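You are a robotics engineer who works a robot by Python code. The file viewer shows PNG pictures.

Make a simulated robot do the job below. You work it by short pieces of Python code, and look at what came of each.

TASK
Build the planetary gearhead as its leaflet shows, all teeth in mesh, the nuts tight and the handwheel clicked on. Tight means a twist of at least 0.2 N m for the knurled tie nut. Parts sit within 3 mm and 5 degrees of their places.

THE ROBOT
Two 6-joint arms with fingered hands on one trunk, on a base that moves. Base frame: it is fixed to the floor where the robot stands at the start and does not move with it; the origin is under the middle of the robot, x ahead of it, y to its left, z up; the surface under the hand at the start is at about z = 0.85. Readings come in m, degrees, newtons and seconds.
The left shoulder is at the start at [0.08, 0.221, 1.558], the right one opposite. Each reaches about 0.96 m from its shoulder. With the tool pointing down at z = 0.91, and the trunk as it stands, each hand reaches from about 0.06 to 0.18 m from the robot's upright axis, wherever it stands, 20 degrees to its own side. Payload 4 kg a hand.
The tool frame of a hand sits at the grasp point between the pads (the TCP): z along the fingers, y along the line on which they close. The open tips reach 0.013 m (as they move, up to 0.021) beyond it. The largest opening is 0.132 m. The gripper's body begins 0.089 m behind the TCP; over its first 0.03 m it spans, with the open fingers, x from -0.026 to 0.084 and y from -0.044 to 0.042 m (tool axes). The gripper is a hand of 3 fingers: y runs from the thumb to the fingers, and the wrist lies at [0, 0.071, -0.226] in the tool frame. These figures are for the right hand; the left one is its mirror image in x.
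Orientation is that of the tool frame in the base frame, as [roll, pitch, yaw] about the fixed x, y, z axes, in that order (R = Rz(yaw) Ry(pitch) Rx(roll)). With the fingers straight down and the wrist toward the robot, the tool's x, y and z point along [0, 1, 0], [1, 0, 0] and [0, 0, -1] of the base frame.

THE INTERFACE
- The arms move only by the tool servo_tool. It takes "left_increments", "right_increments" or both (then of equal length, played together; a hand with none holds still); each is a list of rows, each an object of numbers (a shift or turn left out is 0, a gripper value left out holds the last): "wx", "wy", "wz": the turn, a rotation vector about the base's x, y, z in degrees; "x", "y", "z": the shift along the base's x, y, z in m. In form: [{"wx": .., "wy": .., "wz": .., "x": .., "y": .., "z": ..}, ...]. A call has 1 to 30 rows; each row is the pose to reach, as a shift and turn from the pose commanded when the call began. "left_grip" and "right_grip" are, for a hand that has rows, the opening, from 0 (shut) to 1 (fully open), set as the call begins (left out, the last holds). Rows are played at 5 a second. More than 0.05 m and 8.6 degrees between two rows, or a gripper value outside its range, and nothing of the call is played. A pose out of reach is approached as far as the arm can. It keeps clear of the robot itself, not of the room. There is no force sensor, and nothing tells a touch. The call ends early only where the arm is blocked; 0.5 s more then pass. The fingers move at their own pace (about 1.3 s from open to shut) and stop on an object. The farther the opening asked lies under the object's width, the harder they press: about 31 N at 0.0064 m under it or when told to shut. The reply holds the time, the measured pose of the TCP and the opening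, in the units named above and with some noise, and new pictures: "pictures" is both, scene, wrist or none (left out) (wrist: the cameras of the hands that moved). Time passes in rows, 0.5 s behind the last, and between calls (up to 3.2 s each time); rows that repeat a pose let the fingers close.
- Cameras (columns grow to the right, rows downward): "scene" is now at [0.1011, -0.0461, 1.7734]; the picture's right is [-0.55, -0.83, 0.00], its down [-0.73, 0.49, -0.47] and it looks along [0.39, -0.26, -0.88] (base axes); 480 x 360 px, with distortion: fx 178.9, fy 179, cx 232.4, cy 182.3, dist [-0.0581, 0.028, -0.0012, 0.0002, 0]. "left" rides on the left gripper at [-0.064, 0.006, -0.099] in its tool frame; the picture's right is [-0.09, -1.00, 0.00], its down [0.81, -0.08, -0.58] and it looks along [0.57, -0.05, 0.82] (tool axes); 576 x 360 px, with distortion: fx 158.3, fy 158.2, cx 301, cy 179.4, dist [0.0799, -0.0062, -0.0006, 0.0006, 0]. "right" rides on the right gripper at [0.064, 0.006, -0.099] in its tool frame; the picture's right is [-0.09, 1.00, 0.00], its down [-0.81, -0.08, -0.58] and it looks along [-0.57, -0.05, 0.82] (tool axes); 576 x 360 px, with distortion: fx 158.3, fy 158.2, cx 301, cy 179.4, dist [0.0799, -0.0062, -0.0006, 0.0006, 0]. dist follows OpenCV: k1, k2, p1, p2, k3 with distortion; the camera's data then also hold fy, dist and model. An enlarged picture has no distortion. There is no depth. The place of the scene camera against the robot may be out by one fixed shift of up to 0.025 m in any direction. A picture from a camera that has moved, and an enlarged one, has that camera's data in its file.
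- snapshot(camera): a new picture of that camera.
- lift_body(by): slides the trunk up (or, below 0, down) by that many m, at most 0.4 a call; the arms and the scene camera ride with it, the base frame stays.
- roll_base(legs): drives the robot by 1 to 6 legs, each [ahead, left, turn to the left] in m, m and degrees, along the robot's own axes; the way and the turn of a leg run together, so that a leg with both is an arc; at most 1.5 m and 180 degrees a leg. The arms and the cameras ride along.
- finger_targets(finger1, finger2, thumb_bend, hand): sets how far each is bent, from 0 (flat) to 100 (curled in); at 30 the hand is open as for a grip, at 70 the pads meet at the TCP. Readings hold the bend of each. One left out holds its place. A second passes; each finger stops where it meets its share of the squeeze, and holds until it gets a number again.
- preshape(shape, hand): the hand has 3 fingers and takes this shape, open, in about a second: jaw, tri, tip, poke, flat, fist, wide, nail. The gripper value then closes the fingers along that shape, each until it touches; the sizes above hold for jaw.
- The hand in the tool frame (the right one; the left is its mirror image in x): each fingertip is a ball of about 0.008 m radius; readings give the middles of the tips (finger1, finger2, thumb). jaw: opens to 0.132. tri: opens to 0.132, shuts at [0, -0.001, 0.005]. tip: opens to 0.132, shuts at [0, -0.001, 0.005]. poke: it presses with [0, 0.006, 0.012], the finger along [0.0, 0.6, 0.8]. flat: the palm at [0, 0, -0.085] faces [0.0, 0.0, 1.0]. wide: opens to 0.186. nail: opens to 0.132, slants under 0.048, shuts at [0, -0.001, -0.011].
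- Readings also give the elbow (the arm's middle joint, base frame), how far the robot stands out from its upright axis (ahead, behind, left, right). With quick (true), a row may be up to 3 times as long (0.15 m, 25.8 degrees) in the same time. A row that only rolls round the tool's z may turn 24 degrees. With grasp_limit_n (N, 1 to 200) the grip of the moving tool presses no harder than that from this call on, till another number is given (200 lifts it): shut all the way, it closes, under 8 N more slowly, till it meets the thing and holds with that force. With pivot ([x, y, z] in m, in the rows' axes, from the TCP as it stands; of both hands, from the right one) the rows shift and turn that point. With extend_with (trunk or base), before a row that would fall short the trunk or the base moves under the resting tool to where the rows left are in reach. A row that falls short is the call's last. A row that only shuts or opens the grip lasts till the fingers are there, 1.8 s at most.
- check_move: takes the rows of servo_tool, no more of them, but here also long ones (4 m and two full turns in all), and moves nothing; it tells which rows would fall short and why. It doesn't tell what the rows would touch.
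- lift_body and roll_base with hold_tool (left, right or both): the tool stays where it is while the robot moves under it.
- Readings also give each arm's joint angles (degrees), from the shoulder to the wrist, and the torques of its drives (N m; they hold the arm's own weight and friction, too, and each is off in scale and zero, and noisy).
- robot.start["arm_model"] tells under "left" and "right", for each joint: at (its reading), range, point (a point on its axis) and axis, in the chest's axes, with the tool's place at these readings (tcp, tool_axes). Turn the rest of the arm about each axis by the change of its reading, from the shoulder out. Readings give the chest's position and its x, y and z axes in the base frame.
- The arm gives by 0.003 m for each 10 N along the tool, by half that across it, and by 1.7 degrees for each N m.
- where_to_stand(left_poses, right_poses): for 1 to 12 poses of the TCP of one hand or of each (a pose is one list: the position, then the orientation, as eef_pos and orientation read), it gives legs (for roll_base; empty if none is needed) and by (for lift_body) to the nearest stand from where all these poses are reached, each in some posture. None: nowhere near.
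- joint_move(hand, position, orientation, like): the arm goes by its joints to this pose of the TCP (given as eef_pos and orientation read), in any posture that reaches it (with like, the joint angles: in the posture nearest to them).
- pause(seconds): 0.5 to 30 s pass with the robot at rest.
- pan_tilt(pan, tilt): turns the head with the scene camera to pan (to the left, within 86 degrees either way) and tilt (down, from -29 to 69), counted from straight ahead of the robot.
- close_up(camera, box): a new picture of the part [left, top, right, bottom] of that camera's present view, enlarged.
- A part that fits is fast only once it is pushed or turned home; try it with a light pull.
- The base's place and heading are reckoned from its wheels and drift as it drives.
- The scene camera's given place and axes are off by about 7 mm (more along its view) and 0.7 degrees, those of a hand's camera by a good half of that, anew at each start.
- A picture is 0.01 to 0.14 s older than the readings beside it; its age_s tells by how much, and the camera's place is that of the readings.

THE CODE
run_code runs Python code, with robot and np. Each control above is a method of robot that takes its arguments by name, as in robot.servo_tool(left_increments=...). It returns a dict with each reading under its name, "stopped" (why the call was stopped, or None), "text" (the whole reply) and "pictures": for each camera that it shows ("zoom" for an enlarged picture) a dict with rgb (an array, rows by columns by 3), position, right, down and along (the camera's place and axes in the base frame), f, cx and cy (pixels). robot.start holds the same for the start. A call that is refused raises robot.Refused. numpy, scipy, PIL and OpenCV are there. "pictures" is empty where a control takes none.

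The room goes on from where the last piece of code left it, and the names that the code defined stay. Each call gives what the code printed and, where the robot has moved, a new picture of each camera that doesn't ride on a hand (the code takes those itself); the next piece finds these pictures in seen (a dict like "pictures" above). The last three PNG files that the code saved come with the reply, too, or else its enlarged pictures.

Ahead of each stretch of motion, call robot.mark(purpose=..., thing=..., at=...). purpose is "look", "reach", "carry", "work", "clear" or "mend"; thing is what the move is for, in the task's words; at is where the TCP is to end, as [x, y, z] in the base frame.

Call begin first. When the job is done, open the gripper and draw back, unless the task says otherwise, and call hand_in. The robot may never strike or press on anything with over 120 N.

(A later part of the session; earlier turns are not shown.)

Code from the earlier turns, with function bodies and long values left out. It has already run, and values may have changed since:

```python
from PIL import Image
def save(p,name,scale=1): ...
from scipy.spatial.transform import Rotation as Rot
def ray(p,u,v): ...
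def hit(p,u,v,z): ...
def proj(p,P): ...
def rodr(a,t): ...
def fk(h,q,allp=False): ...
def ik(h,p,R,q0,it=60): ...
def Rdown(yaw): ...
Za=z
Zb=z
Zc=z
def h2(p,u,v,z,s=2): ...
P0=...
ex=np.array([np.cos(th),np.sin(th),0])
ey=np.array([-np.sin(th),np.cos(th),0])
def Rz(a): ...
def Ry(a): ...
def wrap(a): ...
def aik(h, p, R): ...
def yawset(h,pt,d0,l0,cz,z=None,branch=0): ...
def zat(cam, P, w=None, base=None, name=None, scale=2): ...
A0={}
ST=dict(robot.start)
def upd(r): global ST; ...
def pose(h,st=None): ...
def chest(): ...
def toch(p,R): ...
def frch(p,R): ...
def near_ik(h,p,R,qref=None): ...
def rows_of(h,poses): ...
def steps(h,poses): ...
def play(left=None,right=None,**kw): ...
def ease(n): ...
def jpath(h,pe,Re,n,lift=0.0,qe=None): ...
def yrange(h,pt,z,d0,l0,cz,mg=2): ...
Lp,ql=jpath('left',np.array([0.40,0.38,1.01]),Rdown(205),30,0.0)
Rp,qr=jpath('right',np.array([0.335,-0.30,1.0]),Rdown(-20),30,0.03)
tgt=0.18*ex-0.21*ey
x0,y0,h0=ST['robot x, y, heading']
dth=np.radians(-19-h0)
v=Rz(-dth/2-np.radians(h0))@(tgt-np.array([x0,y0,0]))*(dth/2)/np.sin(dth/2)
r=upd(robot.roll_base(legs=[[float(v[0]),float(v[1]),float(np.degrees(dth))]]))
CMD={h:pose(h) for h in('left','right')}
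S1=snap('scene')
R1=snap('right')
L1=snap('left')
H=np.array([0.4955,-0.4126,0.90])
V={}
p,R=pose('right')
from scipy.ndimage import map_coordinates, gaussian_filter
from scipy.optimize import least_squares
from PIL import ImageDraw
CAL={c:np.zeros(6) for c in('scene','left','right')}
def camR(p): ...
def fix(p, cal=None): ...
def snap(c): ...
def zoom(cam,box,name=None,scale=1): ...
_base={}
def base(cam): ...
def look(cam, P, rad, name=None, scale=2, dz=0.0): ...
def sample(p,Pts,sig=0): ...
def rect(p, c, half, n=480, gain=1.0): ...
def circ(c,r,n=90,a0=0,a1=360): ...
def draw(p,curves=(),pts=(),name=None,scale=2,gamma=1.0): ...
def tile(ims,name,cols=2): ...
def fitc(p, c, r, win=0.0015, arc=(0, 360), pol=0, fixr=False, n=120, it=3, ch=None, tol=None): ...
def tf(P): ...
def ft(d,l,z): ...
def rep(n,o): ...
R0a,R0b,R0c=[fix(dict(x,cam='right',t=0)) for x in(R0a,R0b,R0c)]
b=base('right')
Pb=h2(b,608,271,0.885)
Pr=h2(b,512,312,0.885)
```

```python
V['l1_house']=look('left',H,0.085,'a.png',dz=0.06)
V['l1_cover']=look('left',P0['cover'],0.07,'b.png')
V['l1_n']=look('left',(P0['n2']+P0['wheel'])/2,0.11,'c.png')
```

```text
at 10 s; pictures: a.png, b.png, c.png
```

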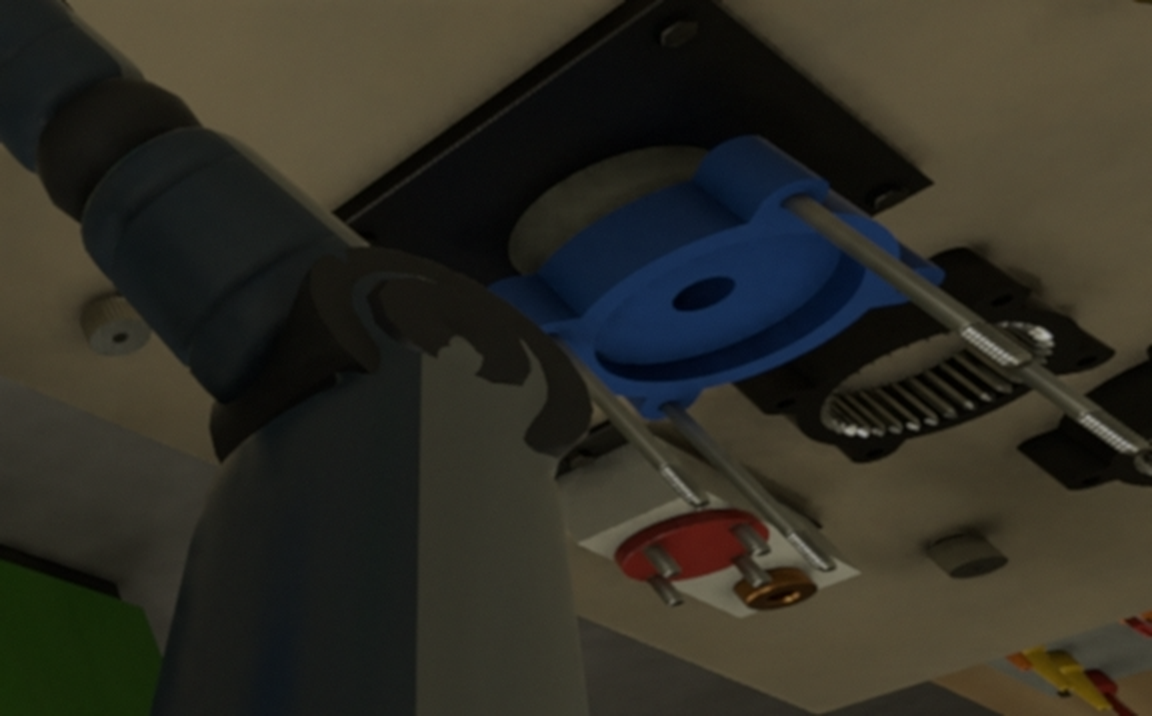

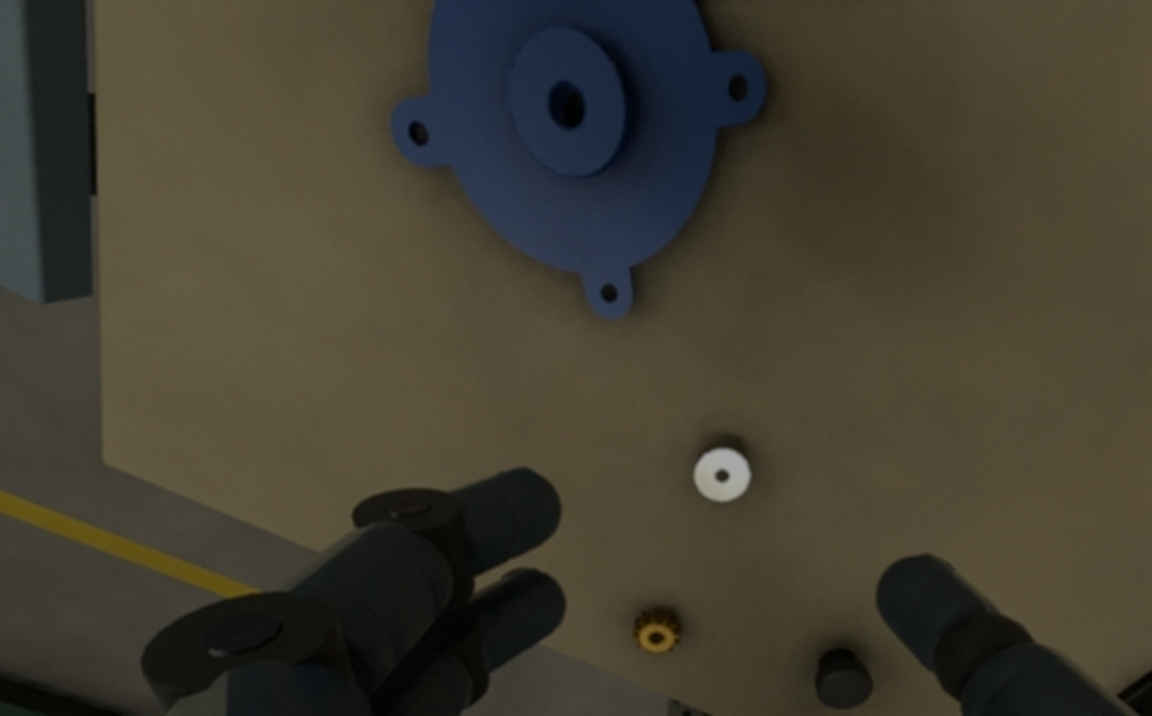

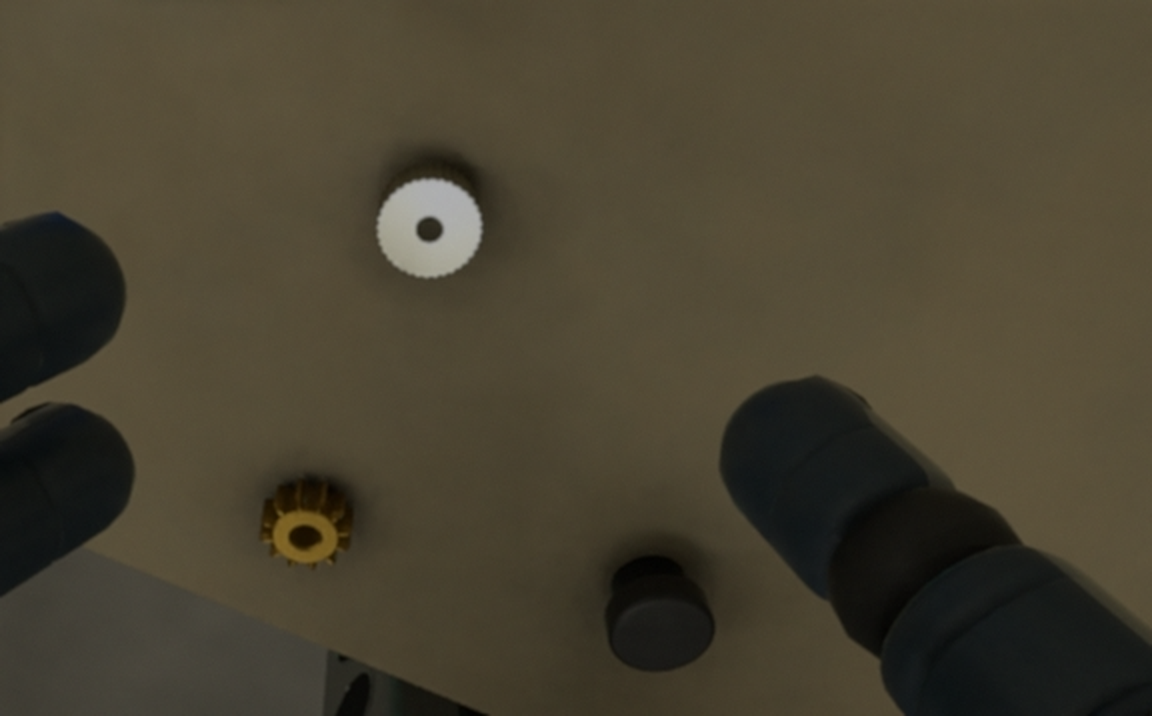

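```python
Za,Zb,Zc=[fix(dict(x,cam='scene',t=0)) for x in(Za,Zb,Zc)]
OBS=[]; FE={}; RAD={}; ZG={}
def lite(p): 
    raw=p.get('raw',p); return {k:v for k,v in raw.items() if k not in('rgb','raw')}
def addpx(name,p,u,v,sig=1.0,z=None,s=2):
    u=(u+0.5)/s-0.5; v=(v+0.5)/s-0.5; o,d=ray(p,u,v); dc=camR(p).T@d
    OBS.append(dict(n=name,p=lite(p),d=dc,s=sig/p['f'],man=True))
    if name not in FE: FE[name]=hit(p,u,v,z)
def addc(name,o,sig=0.3,rname=None):
    p=o['p']; v=o['c']-p['position']; D=np.linalg.norm(v)
    ob=dict(n=name,p=lite(p),d=camR(p).T@v/D,s=sig/p['f'])
    if rname: ob.update(rn=rname,ra=o['r']/D); RAD.setdefault(rname,o['r'])
    OBS.append(ob); FE.setdefault(name,o['c'].copy())
FIXR={}
def BA(verbose=True,ps=0.0002,pa=0.0004,obs=None):
    global CAL,ODO,NOISE
    obs=obs or OBS
    fn=sorted({o['n'] for o in obs}); rn=sorted({o['rn'] for o in obs if 'rn' in o}); key=lambda o:(o['p']['cam'],o['p']['t']); kn=sorted({key(o) for o in obs})
    cams=['scene','left','right']; nf=len(fn)
    x0=np.r_[np.concatenate([CAL[c] for c in cams]),np.zeros(3),np.concatenate([FE[n] for n in fn]),[RAD[n] for n in rn],np.zeros(6*len(kn))]
    M=np.array([camR(o['p']) for o in obs]); C=np.array([o['p']['position'] for o in obs]); D=np.array([o['d'] for o in obs]); s=np.array([o['s'] for o in obs])
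    ci=np.array([cams.index(o['p']['cam']) for o in obs]); fi=np.array([fn.index(o['n']) for o in obs]); ki=np.array([kn.index(key(o)) for o in obs]); t0=np.array([o['p']['t']==0 for o in obs])
    ri=np.array([rn.index(o['rn']) if 'rn' in o else -1 for o in obs]); ra=np.array([o.get('ra',0) for o in obs]); hr=ri>=0
    e1=np.cross(D,[0,1,0]); e1/=np.linalg.norm(e1,axis=1)[:,None]; e2=np.cross(D,e1)
    pri=np.r_[[0.015]*3,[0.009]*3,([0.003]*3+[0.005]*3)*2]
    grp=[[fn.index(n) for n in g if n in fn] for g in ZG.values()]
    def parts(x): return x[:18].reshape(3,6),x[18:21],x[21:21+3*nf].reshape(-1,3),x[21+3*nf:21+3*nf+len(rn)],x[21+3*nf+len(rn):].reshape(-1,6)
    def ob(x):
        cal,od,F,rr,nz=parts(x); P=F[fi].copy(); P[t0]=P[t0]@Rz(od[2]).T+[od[0],od[1],0]
        c=cal[ci]+nz[ki]; v=np.einsum('nji,nj->ni',M,P-C)-c[:,:3]; v=Rot.from_rotvec(c[:,3:]).inv().apply(v); dist=np.linalg.norm(v,axis=1); v=v/dist[:,None]
        return (v*e1).sum(1)/s,(v*e2).sum(1)/s,((rr[ri[hr]]/dist[hr]-ra[hr])/s[hr] if hr.any() else np.zeros(0)),dist
    def f(x):
        cal,od,F,rr,nz=parts(x); a,b,c,_=ob(x); rob=lambda r: np.sign(r)*np.sqrt(2*4*(np.sqrt(1+r*r/4)-1))
        return np.r_[rob(a),rob(b),rob(c),x[:18]/pri,od/[0.01,0.01,0.01],(nz/np.r_[[ps]*3,[pa]*3]).ravel(),(F[:,2]-np.array([FE[n][2] for n in fn]))/0.05,
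             np.concatenate([(F[g,2]-F[g,2].mean())/5e-5 for g in grp if g]+[np.zeros(0)]),[(rr[rn.index(n)]-v)/1e-5 for n,v in FIXR.items() if n in rn]]
    sol=least_squares(f,x0,x_scale=1e-3,method='lm'); cal,od,F,rr,nz=parts(sol.x); cov=np.linalg.inv(sol.jac.T@sol.jac); sd=np.sqrt(np.diag(cov))
    for i,c in enumerate(cams): CAL[c]=cal[i].copy()
    ODO=od; NOISE=dict(zip(kn,nz))
    for n,P in zip(fn,F): FE[n]=P.copy()
    for n,v in zip(rn,rr): RAD[n]=v
    a,b,c,dist=ob(sol.x)
    print('rms',np.sqrt(np.mean(np.r_[a,b]**2)).round(2),np.sqrt(np.mean(c**2)).round(2) if len(c) else '','odo',(od*[1e3,1e3,57.3]).round(2))
    for i,cn in enumerate(cams): print(cn,(cal[i]*np.r_[[1e3]*3,[57.3]*3]).round(2),'sd',(sd[6*i:6*i+6]*np.r_[[1e3]*3,[57.3]*3]).round(2))
    if verbose:
        for i,n in enumerate(fn): print(n,tf(F[i]),(sd[21+3*i:24+3*i]*1e3).round(1),end='; ')
        print(); print({n:round(v*1e3,2) for n,v in zip(rn,rr)})
    print('bad',[(o['n'],key(o),round(float(x),1),round(float(y),1)) for o,x,y in zip(obs,a,b) if max(abs(x),abs(y))>3])
def many(p,z,sig=1.0,**kw):
    for n,(u,v) in kw.items(): addpx(n,p,u,v,sig,z)
p=V['s1_house']; many(p,.895,hole=(490,379)); many(p,.96,tFL=(259,273),tFR=(500,133),tNR=(630,348),tNL=(380,501)); many(p,.86,bFL=(217,385),bFR=(625,143),bNR=(805,435),bNL=(382,701))
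p=V['s1_bush']; many(p,.885,bush=(581,298)); many(p,.9,rp1=(312,373),rp2=(423,358),rp3=(442,465),rp4=(329,482)); many(p,.868,r1a=(175,30),r1b=(308,207),r1c=(107,335))
p=V['r1_house']; many(p,0,hole=(271,333),tNR=(252,499),tNL=(108,575),bFR=(319,54),bNR=(610,340),r1c=(691,185),r1b=(870,77)); many(p,.862,n3=(487,594),n2=(33,628))
many(V['r1_red'],0,rp1=(359,311),rp2=(722,311),rp3=(765,619)); many(V['r1_bush'],0,bush=(582,391))
many(V['l1_house'],0,1.5,hole=(703,293),tFL=(1022,359),tFR=(1146,463),tNL=(699,502),tNR=(826,567),bFL=(679,33),bFR=(886,198),n3=(119,338),bush=(779,594))
many(V['l1_cover'],.87,hub=(566,104)); many(V['l1_cover'],.856,cvL=(418,132),cvR=(737,87),cvN=(609,293)); many(V['l1_n'],.865,n2=(429,228),g4=(304,536),wheel=(660,631))
many(Zc,0,tFL=(173,486),tFR=(330,452),tNR=(381,583),tNL=(219,621),hole=(265,607),bFL=(92,580),bFR=(361,521),r1a=(654,452),r1b=(714,572),r1c=(572,607),rp1=(705,650),rp2=(775,663))
many(Za,0,hub=(289,581),cvL=(212,674),cvR=(383,516),cvN=(375,658)); many(Zb,0,n2=(304,213),n3=(889,258),g4=(376,403),wheel=(593,282))
many(R0a,0,rp4=(315,379),rp2=(803,319),rp3=(461,601)) 
print(tf(h2(R0a,315,379,.9)),tf(h2(R0a,803,319,.9)),tf(h2(R0a,461,601,.9)),[tf(FE['rp%d'%i]) for i in(1,2,3,4)])
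print([tf(FE[n]) for n in('cvL','cvR','cvN')],[tf(h2(Za,*a,.856)) for a in[(224,531),(383,516),(375,658),(212,674)]])
```

```text
[ 476.44 -437.23  900.  ] [ 521.55 -421.11  900.  ] [ 506.85 -451.69  900.  ] [array([ 524.06, -422.7 ,  900.  ]), array([ 509.52, -453.24,  900.  ]), array([ 479.12, -439.09,  900.  ]), array([ 493.31, -408.28,  900.  ])]
[array([596.74, 299.34, 856.  ]), array([661.89, 211.  , 856.  ]), array([585.03, 222.27, 856.  ])] [array([678.65, 287.13, 856.  ]), array([667.36, 210.97, 856.  ]), array([591.5, 222. , 856. ]), array([602.64, 297.36, 856.  ])]
at 10 s; pictures: none, as the robot has not moved
```

```python
OBS=OBS[:-3]; many(R0a,0,rp3=(315,379),rp1=(803,319),rp2=(461,601))
ZG=dict(t=['tFL','tFR','tNR','tNL'],b=['bFL','bFR','bNR','bNL'],rp=['rp1','rp2','rp3','rp4'],r1=['r1a','r1b','r1c'],cv=['cvL','cvR','cvN'],n=['n1','n2','n3','n4'])
BA()
```

```text
rms 0.31  odo [-0.51 -0.08 -0.18]
scene [-4.07  3.9  -2.11  0.15  0.35  0.16] sd [3.99 4.96 3.4  0.29 0.23 0.18]
left [ 1.76 -2.17 -0.23  0.02  0.16 -0.1 ] sd [2.66 2.37 2.33 0.23 0.2  0.19]
right [-1.38  2.29  0.68 -0.15  0.09 -0.25] sd [1.13 1.61 1.96 0.23 0.18 0.18]
bFL [ 656.43 -154.84  863.19] [1.9 1.9 2.5]; bFR [ 656.12 -298.09  863.19] [1.6 1.5 2.5]; bNL [ 543.01 -154.14  863.19] [1.9 2.  2.5]; bNR [ 542.31 -297.86  863.19] [1.5 1.6 2.5]; bush [ 498.23 -506.47  891.43] [1.  0.9 2.8]; cvL [599.84 296.59 859.51] [2.7 3.4 3.5]; cvN [588.62 221.24 859.51] [2.5 3.1 3.5]; cvR [664.17 210.28 859.51] [2.6 3.  3.5]; g4 [449.71 127.98 864.32] [2.5 2.8 2.8]; hole [ 599.12 -226.52  897.13] [1.7 1.7 2.5]; hub [632.12 253.75 872.92] [2.7 3.2 4.3]; n2 [549.06 146.25 865.62] [2.3 2.8 2.6]; n3 [ 458.37 -111.77  865.62] [1.9 2.3 2.6]; r1a [ 652.26 -456.29  872.84] [1.4 1.2 2.7]; r1b [ 576.18 -457.76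  872.84] [1.3 1.1 2.7]; r1c [ 575.22 -381.59  872.84] [1.4 1.3 2.7]; rp1 [ 520.75 -422.    902.42] [1.2 1.1 2.5]; rp2 [ 506.53 -452.3   902.42] [1.1 1.  2.5]; rp3 [ 476.15 -438.23  902.42] [1.1 1.1 2.5]; rp4 [ 490.53 -407.48  902.42] [1.4 1.3 2.5]; tFL [ 637.16 -188.34  963.58] [1.8 1.8 2.3]; tFR [ 636.57 -264.22  963.58] [1.6 1.6 2.3]; tNL [ 561.02 -187.8   963.58] [1.7 1.8 2.3]; tNR [ 560.9  -264.32  963.58] [1.5 1.6 2.3]; wheel [477.97  22.74 873.32] [2.2 2.5 2.6]; 
{}
bad []
at 10 s; pictures: none, as the robot has not moved
```

```python
def sil(p,c,r,n=60):
    v=c-p['position']; D=np.linalg.norm(v); v=v/D; a=np.cross(v,[0.3,0.2,1]); a/=np.linalg.norm(a); b=np.cross(v,a); t=np.linspace(0,2*np.pi,n)
    return c-v*r*r/D+r*np.sqrt(1-r*r/D/D)*(np.cos(t)[:,None]*a+np.sin(t)[:,None]*b)
def tips(h): 
    p,R=pose(h); return [p+R@np.array(f) for f in ST[h+'_fingertips']]
ims=[]
for h in('right','left'):
    z=zoom(h,[190,110,420,254]); ims.append(draw(z,[sil(z,c,0.008) for c in tips(h)],gamma=0.6))
tile(ims,'a.png',1)
z=look('scene',pose('right')[0],0.06); z2=look('scene',pose('left')[0],0.07)
tile([draw(z,[sil(z,c,0.008) for c in tips('right')],gamma=0.7),draw(z2,[sil(z2,c,0.008) for c in tips('left')],gamma=0.7)],'b.png',1)
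```

```text
at 10 s; pictures: a.png, b.png
```

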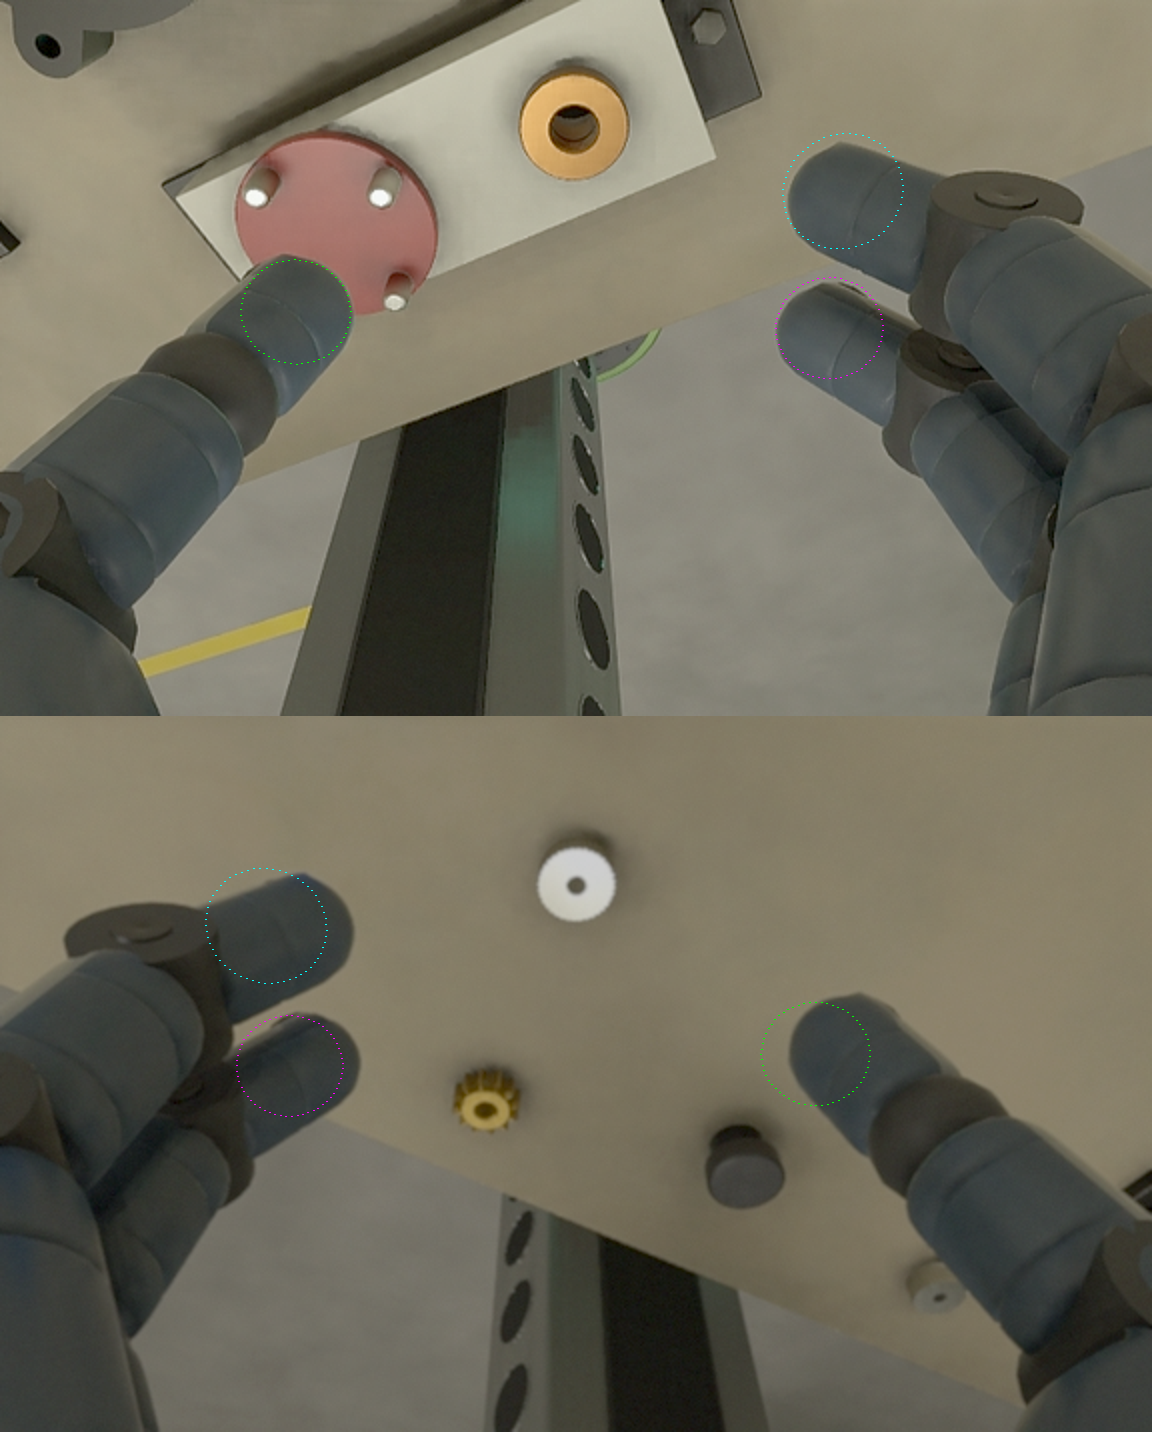

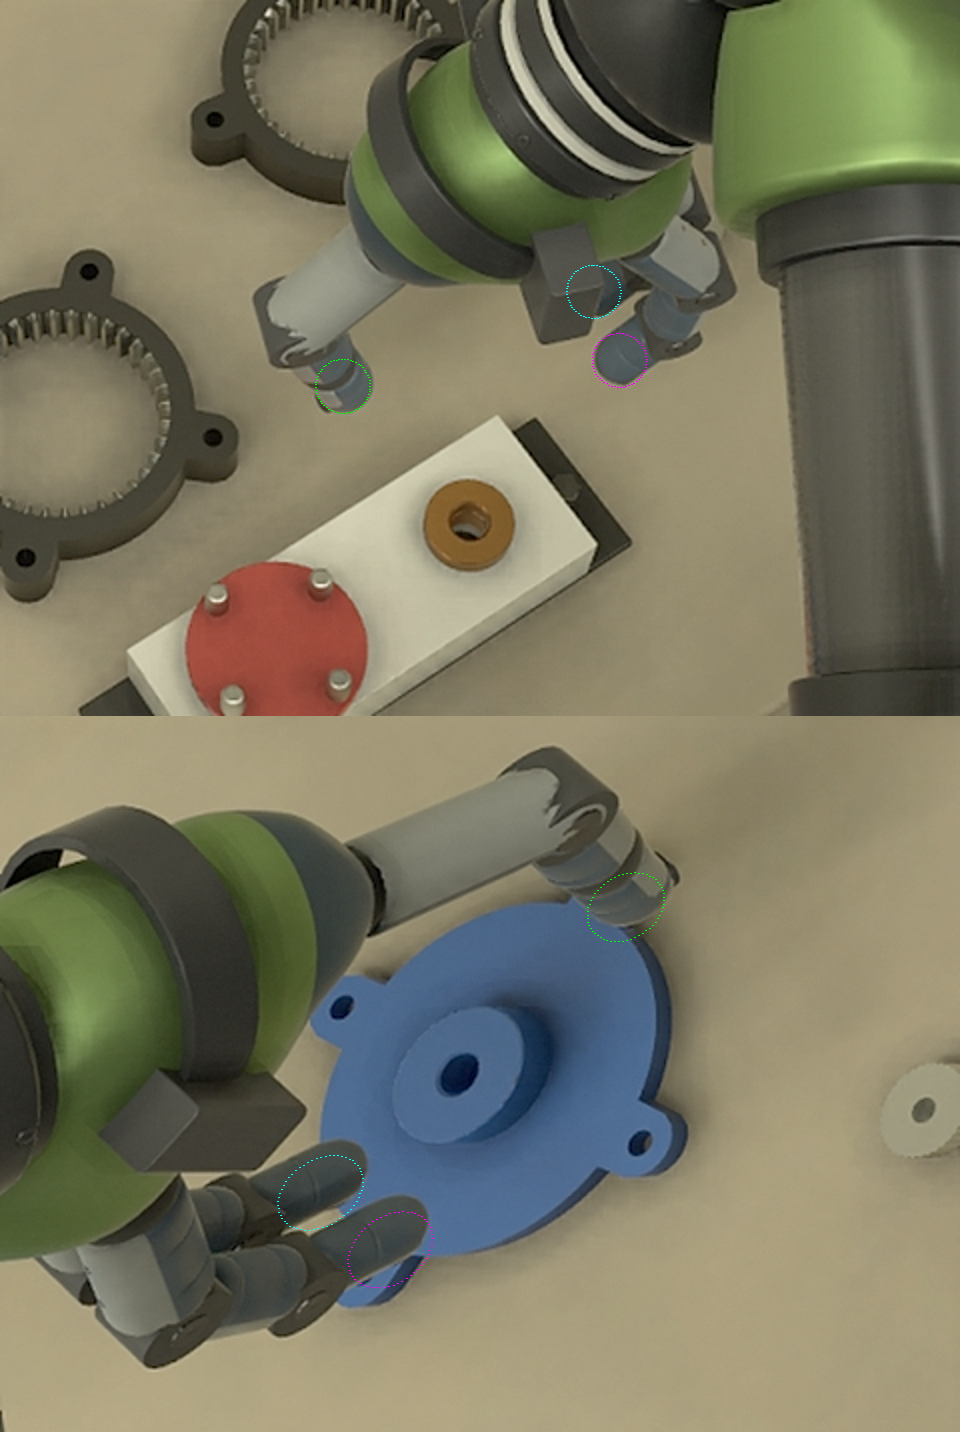

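```python
import inspect
PRI={}
def BA(verbose=True,ps=0.0002,pa=0.0004,obs=None):
    global CAL,ODO,NOISE
    obs=obs or OBS
    fn=sorted({o['n'] for o in obs}); rn=sorted({o['rn'] for o in obs if 'rn' in o}); key=lambda o:(o['p']['cam'],o['p']['t']); kn=sorted({key(o) for o in obs})
    cams=['scene','left','right']; nf=len(fn)
    x0=np.r_[np.concatenate([CAL[c] for c in cams]),np.zeros(3),np.concatenate([FE[n] for n in fn]),[RAD[n] for n in rn],np.zeros(6*len(kn))]
    M=np.array([camR(o['p']) for o in obs]); C=np.array([o['p']['position'] for o in obs]); D=np.array([o['d'] for o in obs]); s=np.array([o['s'] for o in obs])
    ci=np.array([cams.index(o['p']['cam']) for o in obs]); fi=np.array([fn.index(o['n']) for o in obs]); ki=np.array([kn.index(key(o)) for o in obs]); t0=np.array([o['p']['t']==0 for o in obs])
    ri=np.array([rn.index(o['rn']) if 'rn' in o else -1 for o in obs]); ra=np.array([o.get('ra',0) for o in obs]); hr=ri>=0
    e1=np.cross(D,[0,1,0]); e1/=np.linalg.norm(e1,axis=1)[:,None]; e2=np.cross(D,e1)
    pri=np.r_[[0.015]*3,[0.009]*3,([0.003]*3+[0.005]*3)*2]
    grp=[[fn.index(n) for n in g if n in fn] for g in ZG.values()]
    F0=np.array([PRI[n][0] if n in PRI else FE[n] for n in fn]); FS=np.array([np.ones(3)*PRI[n][1] if n in PRI else [0.1,0.1,0.03] for n in fn])
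    def parts(x): return x[:18].reshape(3,6),x[18:21],x[21:21+3*nf].reshape(-1,3),x[21+3*nf:21+3*nf+len(rn)],x[21+3*nf+len(rn):].reshape(-1,6)
    def ob(x):
        cal,od,F,rr,nz=parts(x); P=F[fi].copy(); P[t0]=P[t0]@Rz(od[2]).T+[od[0],od[1],0]
        c=cal[ci]+nz[ki]; v=np.einsum('nji,nj->ni',M,P-C)-c[:,:3]; w=-c[:,3:]; wv=np.cross(w,v); v=v+wv+0.5*np.cross(w,wv); dist=np.linalg.norm(v,axis=1); v=v/dist[:,None]
        return (v*e1).sum(1)/s,(v*e2).sum(1)/s,((rr[ri[hr]]/dist[hr]-ra[hr])/s[hr] if hr.any() else np.zeros(0)),dist
    def f(x):
        cal,od,F,rr,nz=parts(x); a,b,c,_=ob(x); rob=lambda r: np.sign(r)*np.sqrt(2*4*(np.sqrt(1+r*r/4)-1))
        return np.r_[rob(a),rob(b),rob(c),x[:18]/pri,od/[0.01,0.01,0.01],(nz/np.r_[[ps]*3,[pa]*3]).ravel(),((F-F0)/FS).ravel(),
             np.concatenate([(F[g,2]-F[g,2].mean())/5e-5 for g in grp if g]+[np.zeros(0)]),[(rr[rn.index(n)]-v)/1e-5 for n,v in FIXR.items() if n in rn]]
    sol=least_squares(f,x0,x_scale=1e-3,method='lm',max_nfev=20*len(x0)); cal,od,F,rr,nz=parts(sol.x); cov=np.linalg.inv(sol.jac.T@sol.jac); sd=np.sqrt(np.diag(cov))
    for i,c in enumerate(cams): CAL[c]=cal[i].copy()
    ODO=od; NOISE=dict(zip(kn,nz))
    for n,P in zip(fn,F): FE[n]=P.copy()
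    for n,v in zip(rn,rr): RAD[n]=v
    a,b,c,dist=ob(sol.x)
    print('rms',np.sqrt(np.mean(np.r_[a,b]**2)).round(2),np.sqrt(np.mean(c**2)).round(2) if len(c) else '','odo',(od*[1e3,1e3,57.3]).round(2))
    for i,cn in enumerate(cams): print(cn,(cal[i]*np.r_[[1e3]*3,[57.3]*3]).round(2),'sd',(sd[6*i:6*i+6]*np.r_[[1e3]*3,[57.3]*3]).round(2))
    if verbose:
        for i,n in enumerate(fn):
            if n not in PRI and (verbose is True or n in verbose): print(n,tf(F[i]),(sd[21+3*i:24+3*i]*1e3).round(1),end='; ')
        print(); print({n:round(float(v)*1e3,2) for n,v in zip(rn,rr)})
    print('bad',[(o['n'],key(o),round(float(x),1),round(float(y),1)) for o,x,y in zip(obs,a,b) if max(abs(x),abs(y))>3])
zr=zoom('right',[190,110,420,254]); zl=zoom('left',[190,110,420,254])
for h in('right','left'):
    for i,c in enumerate(tips(h)): FE['tip%s%d'%(h,i)]=c; PRI['tip%s%d'%(h,i)]=(c,0.0006)
many(zr,0,2,tipright0=(845,196),tipright1=(829,332),tipright2=(298,309)); many(zl,0,2,tipleft0=(294,215),tipleft1=(308,349),tipleft2=(844,334))
many(z,0,1.5,tipright2=(343,385),tipright1=(620,358)); many(z2,0,2,tipleft2=(634,184),tipleft0=(326,464),tipleft1=(392,522))
BA()
```

```text
rms 0.33  odo [ 0.27 -0.72 -0.23]
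scene [-4.5   4.99 -4.22  0.16  0.33  0.07] sd [3.07 3.56 1.2  0.23 0.18 0.1 ]
left [-2.1  -2.18  0.43  0.05  0.33 -0.19] sd [0.74 0.73 1.12 0.22 0.16 0.14]
right [-1.76  2.22  1.11 -0.19  0.15 -0.37] sd [0.68 0.69 0.93 0.22 0.15 0.13]
bFL [ 655.69 -153.11  862.26] [0.9 0.8 1.2]; bFR [ 655.71 -296.73  862.26] [0.9 0.7 1.2]; bNL [ 542.06 -152.64  862.26] [0.9 0.8 1.2]; bNR [ 541.61 -296.71  862.26] [0.8 0.8 1.2]; bush [ 497.86 -506.01  890.43] [0.5 0.5 1.3]; cvL [597.58 299.41 858.68] [1.3 1.3 2.5]; cvN [586.55 223.94 858.68] [1.1 1.  2.5]; cvR [662.25 213.17 858.68] [1.3 0.9 2.5]; g4 [447.63 130.17 863.2 ] [1.2 0.8 1.6]; hole [ 598.4  -225.05  896.32] [0.8 0.7 1.4]; hub [629.99 256.6  872.25] [1.4 1.1 3.4]; n2 [547.14 148.77 864.7 ] [0.9 0.7 1.4]; n3 [ 456.91 -110.23  864.7 ] [1.  1.1 1.4]; r1a [ 652.19 -455.38  871.88] [1.  0.9 1.3]; r1b [ 575.92 -457.    871.88] [0.8 0.6 1.3]; r1c [ 574.8  -380.6   871.88] [0.8 0.7 1.3]; rp1 [ 520.26 -421.2   901.43] [0.5 0.5 0.8]; rp2 [ 506.06 -451.65  901.43] [0.5 0.4 0.8]; rp3 [ 475.54 -437.58  901.43] [0.5 0.5 0.8]; rp4 [ 489.94 -406.71  901.43] [0.8 0.8 0.8]; tFL [ 636.43 -186.67  962.94] [0.8 0.7 1. ]; tFR [ 636.02 -262.74  962.94] [0.8 0.8 1. ]; tNL [ 560.1  -186.27  962.94] [0.7 0.7 1. ]; tNR [ 560.16 -262.98  962.94] [0.7 0.7 1. ]; wheel [476.18  24.73 872.26] [1.1 0.9 1.5]; 
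{}
bad []
at 10 s; pictures: 069_zoom.png, 070_zoom.png
```

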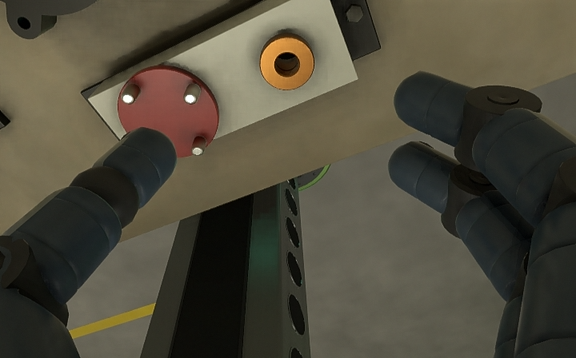

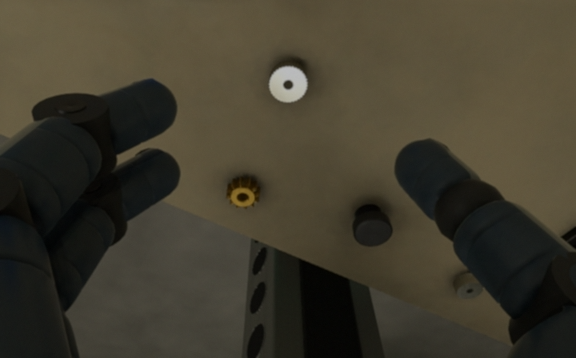

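```python
for k in V: V[k]=fix(V[k])
p=V['r1_bush']; c=FE['bush']
o1=fitc(p,c,0.014,pol=-1); o2=fitc(p,c,0.0068,pol=1); rep('bush top outer',o1); rep('bush hole',o2)
def zscan(p,c,r,zs,arc):
    # edge strength of a circle at different heights
    out=[]
    for z in zs:
        A=sample(p,circ([c[0],c[1],z-0.0002],r,40,*arc),0.6); B=sample(p,circ([c[0],c[1],z+0.0002],r,40,*arc),0.6); out.append(np.nanmean(np.linalg.norm(A-B,axis=1)))
    out=np.array(out); pk=[i for i in range(1,len(out)-1) if out[i]>out[i-1] and out[i]>=out[i+1] and out[i]>0.2*np.nanmax(out)]
    return [(round(float(zs[i])*1e3,1),round(float(out[i]),1)) for i in pk]
def toward(p,c): v=p['position']-c; return np.degrees(np.arctan2(v@ey,v@ex))
a=toward(p,c); print('bush side',zscan(p,o1['c'],o1['r']+0.0005,np.arange(0.875,0.895,0.0001),(a-30,a+30)))
print('bush bore',zscan(p,o1['c'],o2['r']-0.0007,np.arange(0.86,0.895,0.0001),(a+150,a+210)))
p=V['r1_red']; cr=np.mean([FE['rp%d'%i] for i in(1,2,3,4)],0); print(tf(cr))
for z in (0.886,0.887,0.888,0.889,0.890): rep('red top',fitc(p,[cr[0],cr[1],z],0.0295,pol=-1,arc=(a-100,a+20)))
for i in (1,2,3): rep('pin',fitc(p,FE['rp%d'%i],0.0025,pol=-1))
p=V['s1_house']; c=FE['hole']; rep('hole',fitc(p,c,0.009,pol=1))
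ph=look('right',c,0.06); V['r1_h2']=ph; rep('hole',fitc(ph,c,0.009,pol=1))
for z in (0.902,0.904,0.906):
    for q in (p,ph): rep('recess',fitc(q,[c[0],c[1],z],0.036,pol=1,arc=(toward(q,c)+110,toward(q,c)+250),win=0.003))
draw(ph,[circ(c,0.009),circ(c,0.036),circ(c+[0,0,0.008],0.036),circ(c+[0,0,0.008],0.045)],[FE[n] for n in ZG['t']],'a.png',gamma=0.6)
save(look('right',FE['r1a']*0.5+FE['r1c']*0.5,0.06),'b.png',2)
```

```text
bush top outer ([497.7, -505.88, 890.43], 'r 14.46', 120, 'rms 0.034')
bush hole ([497.66, -505.88, 890.43], 'r 7.06', 120, 'rms 0.023')
bush side [(892.3, 57.5)]
bush bore [(864.7, 11.2), (881.5, 24.3), (883.0, 23.8), (892.3, 50.4)]
[ 497.95 -429.28  901.43]
red top ([498.33, -428.65, 886.0], 'r 30.00', 86, 'rms 0.082')
red top ([497.11, -428.0, 887.0], 'r 29.25', 106, 'rms 0.029')
red top ([497.45, -428.49, 888.0], 'r 29.11', 106, 'rms 0.029')
red top ([497.79, -428.98, 889.0], 'r 28.98', 106, 'rms 0.029')
red top ([498.13, -429.47, 890.0], 'r 28.84', 106, 'rms 0.028')
pin ([520.44, -421.03, 901.43], 'r 2.34', 103, 'rms 0.060')
pin ([506.19, -451.73, 901.43], 'r 2.34', 113, 'rms 0.060')
pin ([475.68, -437.51, 901.43], 'r 2.38', 106, 'rms 0.068')
hole ([598.3, -224.57, 896.32], 'r 9.23', 120, 'rms 0.053')
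hole ([597.84, -224.49, 896.32], 'r 9.21', 120, 'rms 0.050')
recess ([599.15, -224.52, 902.0], 'r 38.41', 120, 'rms 0.060')
recess ([598.61, -229.14, 902.0], 'r 37.47', 53, 'rms 0.221')
recess ([598.47, -224.57, 904.0], 'r 38.28', 120, 'rms 0.062')
recess ([597.97, -224.02, 904.0], 'r 38.26', 120, 'rms 0.056')
recess ([597.72, -224.62, 906.0], 'r 38.19', 120, 'rms 0.060')
recess ([597.72, -227.17, 906.0], 'r 37.88', 120, 'rms 0.051')
at 10 s; pictures: a.png, b.png
```

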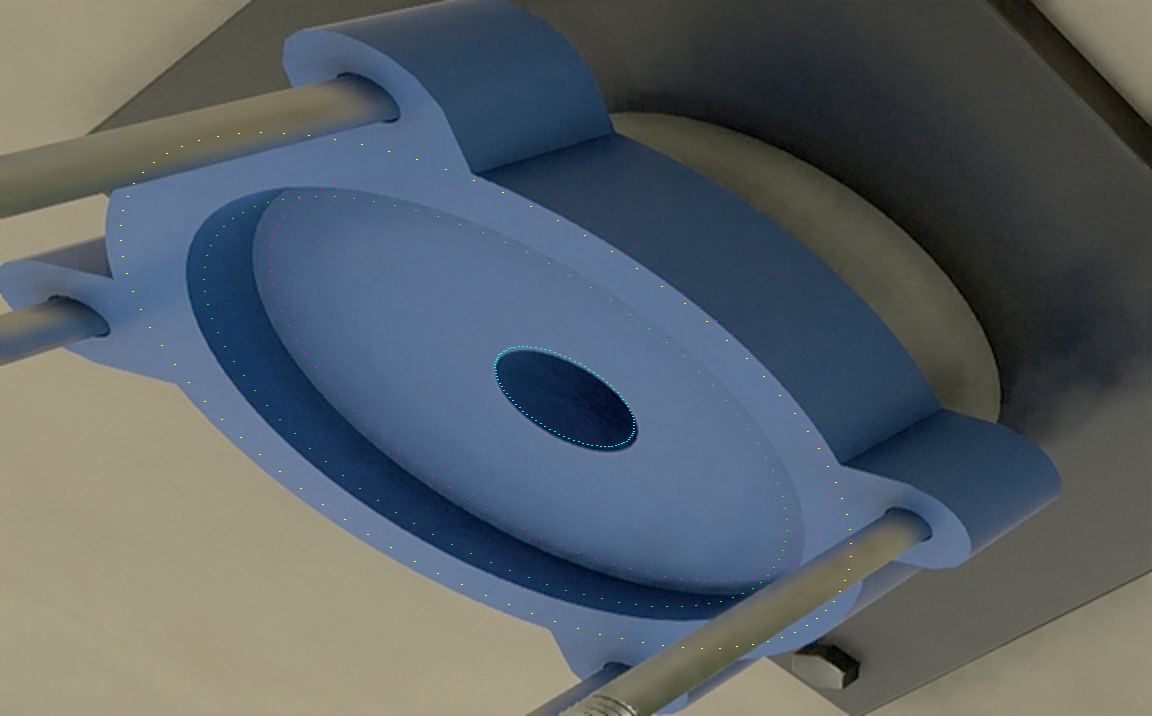

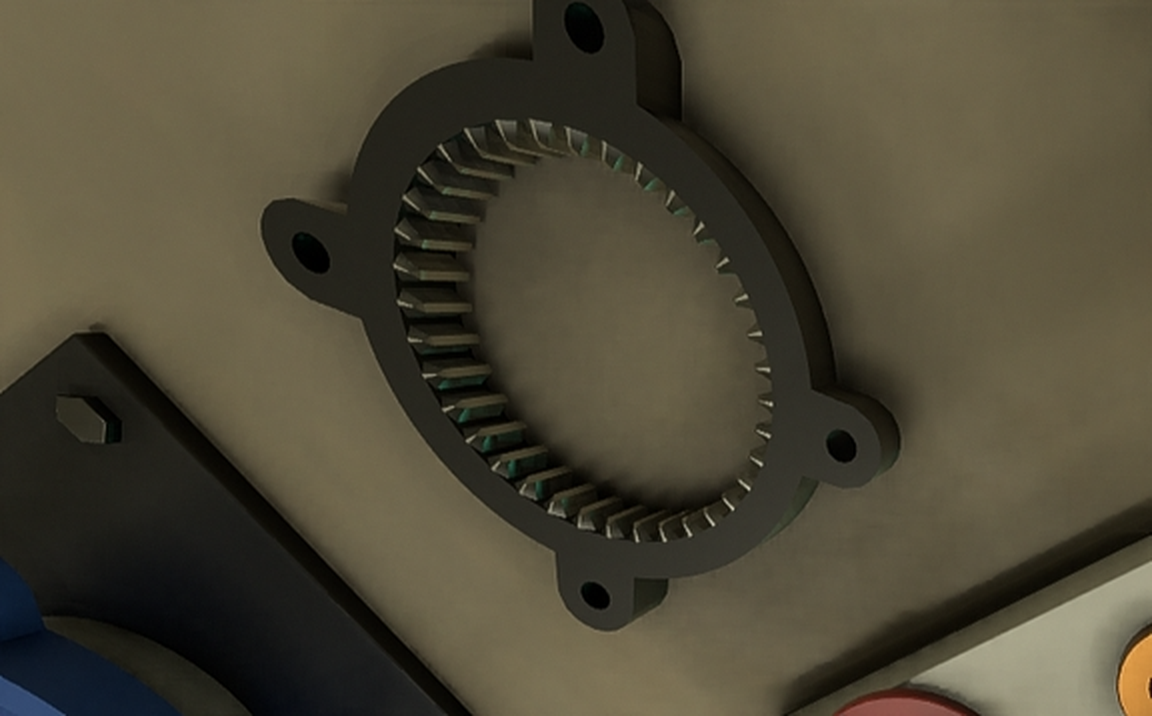

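```python
pr,Rr=pose('right'); b=fix(base('right'))
def tool_hit(p,u,v,x,s=2,h='right'):
    pr,Rr=pose(h); o,d=ray(p,(u+.5)/s-.5,(v+.5)/s-.5); o=Rr.T@(o-pr); d=Rr.T@d; return ((o+d*(x-o[0])/d[0])*1e3).round(1)
zr=fix(zr)
for x in(0.020,0.023,0.026): print(x,'f distal',tool_hit(zr,1005,196,x),'f mid',tool_hit(b,893,372,x))
print('thumb distal',tool_hit(zr,208,392,0)); 
for x in(0.010,0.013): print('thumb mid',tool_hit(b,355,437,x))
# triangulate with the scene camera: finger2 discs (x<0 side)
z=fix(z)
for x in(-0.020,-0.023,-0.026): print(x,'f distal',tool_hit(z,684,347,x),'f mid',tool_hit(z,710,298,x))
for x in(-0.010,-0.013): print('thumb mid',tool_hit(z,298,355,x))
zz=zoom('right',[330,100,576,360],'a.png',2); zz2=zoom('right',[100,130,300,360],'b.png',2)
```

```text
0.02 f distal [ 20.   50.9 -15.7] f mid [ 20.   54.6 -49.9]
0.023 f distal [ 23.   47.6 -21.6] f mid [ 23.   51.1 -53.4]
0.026 f distal [ 26.   44.3 -27.5] f mid [ 26.   47.5 -56.9]
thumb distal [  0.  -49.3 -15.3]
thumb mid [ 10.  -57.7 -48.3]
thumb mid [ 13.  -54.3 -51.3]
Traceback (most recent call last):
  File "code23", line 10, in <module>
    z=fix(z)
  File "code16", line 10, in fix
    raw=p.get('raw',p); c=CAL[raw['cam']] if cal is None else cal; M=camR(raw); M2=M@Rot.from_rotvec(c[3:]).as_matrix()
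        ^^^^^
AttributeError: 'float' object has no attribute 'get'
at 10 s; pictures: none, as the robot has not moved
```

```python
zs=look('scene',pose('right')[0],0.06)
for x in(-0.018,-0.021,-0.024): print(x,'f distal',tool_hit(zs,684,347,x),'f mid',tool_hit(zs,710,298,x))
for x in(-0.010,-0.013): print('thumb mid',tool_hit(zs,298,355,x))
zz=zoom('right',[330,100,576,360],'a.png',2); zz2=zoom('right',[100,130,300,360],'b.png',2)
```

```text
-0.018 f distal [-18.   56.   -8.9] f mid [-18.   58.6 -41.8]
-0.021 f distal [-21.   53.8 -16.7] f mid [-21.   56.3 -49.3]
-0.024 f distal [-24.   51.6 -24.5] f mid [-24.   54.1 -56.7]
thumb mid [-10.  -60.6 -49.7]
thumb mid [-13.  -61.7 -56.9]
at 10 s; pictures: a.png, b.png
```

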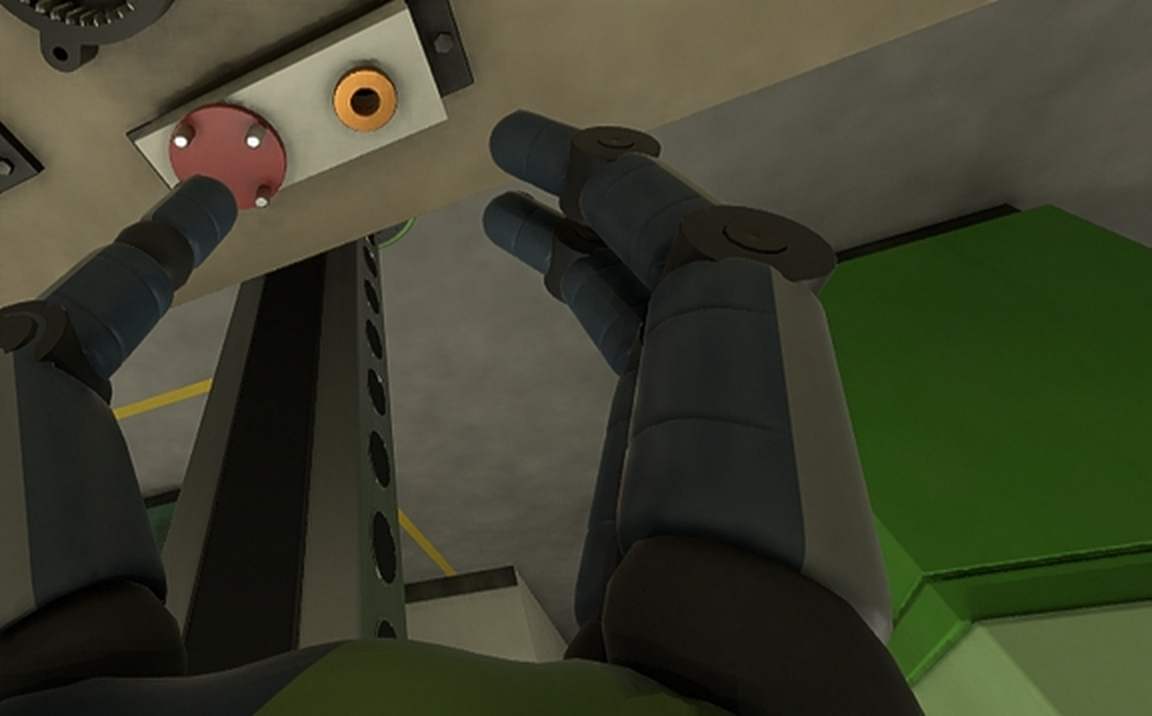

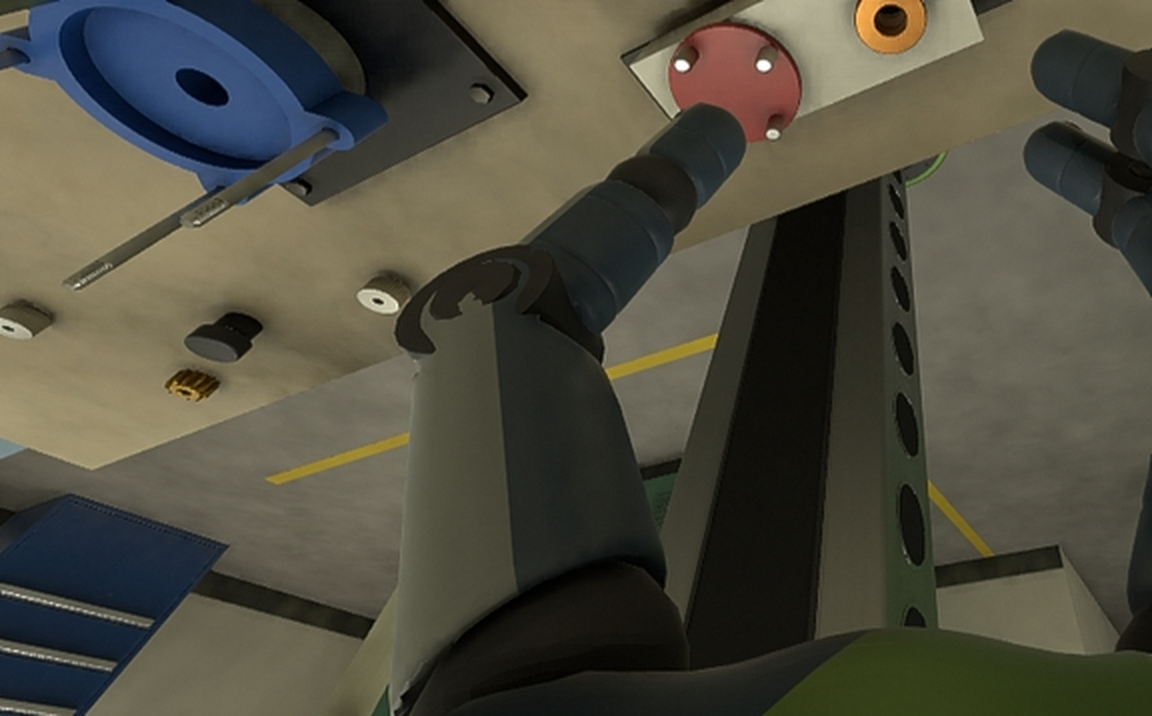

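```python
def Rt(yaw,tx=0,ty=0): return Rdown(yaw-19)@Rot.from_euler('xy',[tx,ty],degrees=True).as_matrix()
def tyaw(R): return float(wrap(np.degrees(np.arctan2(R[1,0],R[0,0]))+19))
def path(h,wps,R1=None,v=0.16,w=30,n=None,rr=0.04,rot=(0,1),start=None,dyaw=None):
    # smooth way through waypoints, corners rounded; turn between the shares rot of the way
    p0,R0=start or CMD[h]; P=[p0]+[np.array(x,float) for x in wps]; R1=R0 if R1 is None else R1; pts=[P[0]]
    for i in range(1,len(P)-1):
        a,b=P[i-1]-P[i],P[i+1]-P[i]; la,lb=np.linalg.norm(a),np.linalg.norm(b)
        if min(la,lb)<1e-6: continue
        A=P[i]+a/la*min(rr,la*(0.5 if i>1 else 0.9)); B=P[i]+b/lb*min(rr,lb*(0.5 if i<len(P)-2 else 0.9))
        pts+=[(1-t)**2*A+2*t*(1-t)*P[i]+t*t*B for t in np.linspace(0,1,12)]
    pts.append(P[-1]); pts=np.array(pts); s=np.r_[0,np.cumsum(np.linalg.norm(np.diff(pts,axis=0),axis=1)+1e-9)]
    rv=Rot.from_matrix(R1@R0.T).as_rotvec(); ang=np.degrees(np.linalg.norm(rv))
    n=n or int(np.clip(np.ceil(max(s[-1]/v,ang/w/(rot[1]-rot[0]))*5/0.75),2,30)); out=[]
    for e in ease(n):
        p=np.array([np.interp(e*s[-1],s,pts[:,k]) for k in range(3)]); u=np.clip((e-rot[0])/(rot[1]-rot[0]),0,1)
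        out.append((p,Rot.from_rotvec(rv*u).as_matrix()@R0))
    return out
def margin(h,ps):
    q=np.array(ST[h+'_joint angles'],float); m=99; js=0
    for p,R in ps:
        q2,mm=near_ik(h,p,R,q); m=min(m,mm)
        if q2 is None: return -99,0
        js=max(js,np.abs(q2-q).max()); q=q2
    return round(float(m),1),round(float(js),1)
def go(h,ps,grip=None,**kw):
    m=margin(h,ps); st=steps(h,ps); print('rows',len(ps),'margin',m,'step',np.round(st,3))
    assert m[0]>0 and m[1]<25,'joint limit'
    if grip is not None: kw[h+'_grip']=float(grip)
    r=play(**{h:ps},**kw); note(h); return r
MNT={'left':[],'right':[]}
def note(h):
    b=base(h)['raw']; p,R=pose(h); MNT[h].append((ST['time'],R.T@(b['position']-p),R.T@camR(b),np.array(b['position']),camR(b),CMD[h],p,R))
note('left'); note('right')
cb=ft(497.7,-505.9,890.4); R=Rt(-20)
tcp=cb-R@np.array([0,0.001,0]); 
robot.mark(purpose='reach',thing='bush',at=[float(tcp[0]),float(tcp[1]),0.8956])
r=go('right',path('right',[[tcp[0],tcp[1],0.925]],R,v=0.1),grip=0.33)
print(ST['right_fingertips'],[(m[1]*1e3).round(2) for m in MNT['right']])
p=look('right',cb,0.045); V['r2_bush']=p
o1=fitc(p,cb,0.0145,pol=-1); o2=fitc(p,cb,0.00706,pol=1); rep('outer',o1); rep('hole',o2)
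draw(p,[circ(cb,0.01446)]+[sil(p,c,0.008) for c in tips('right')],name='a.png'); save(base('right'),'b.png',2)
```

```text
rows 6 margin (8.0, 2.6) step [0.017 0.094]
right t 11.7 pos [ 0.3072 -0.6422  0.9255] ori [-179.8, 0.1, -39.1] err mm [ 0.7 -2.6  0.5] deg [ 0.22 -0.05 -0.1 ] open 0.0439
[[0.012, 0.0303, 0.0051], [-0.0124, 0.0302, 0.0052], [0.0002, -0.0312, 0.0038]] [array([ 65.25,   5.52, -99.47]), array([ 62.99,   5.55, -97.53])]
outer ([497.4, -506.27, 890.4], 'r 14.25', 96, 'rms 0.046')
hole ([497.3, -506.26, 890.4], 'r 6.97', 120, 'rms 0.030')
at 12 s; pictures: scene, a.png, b.png
```

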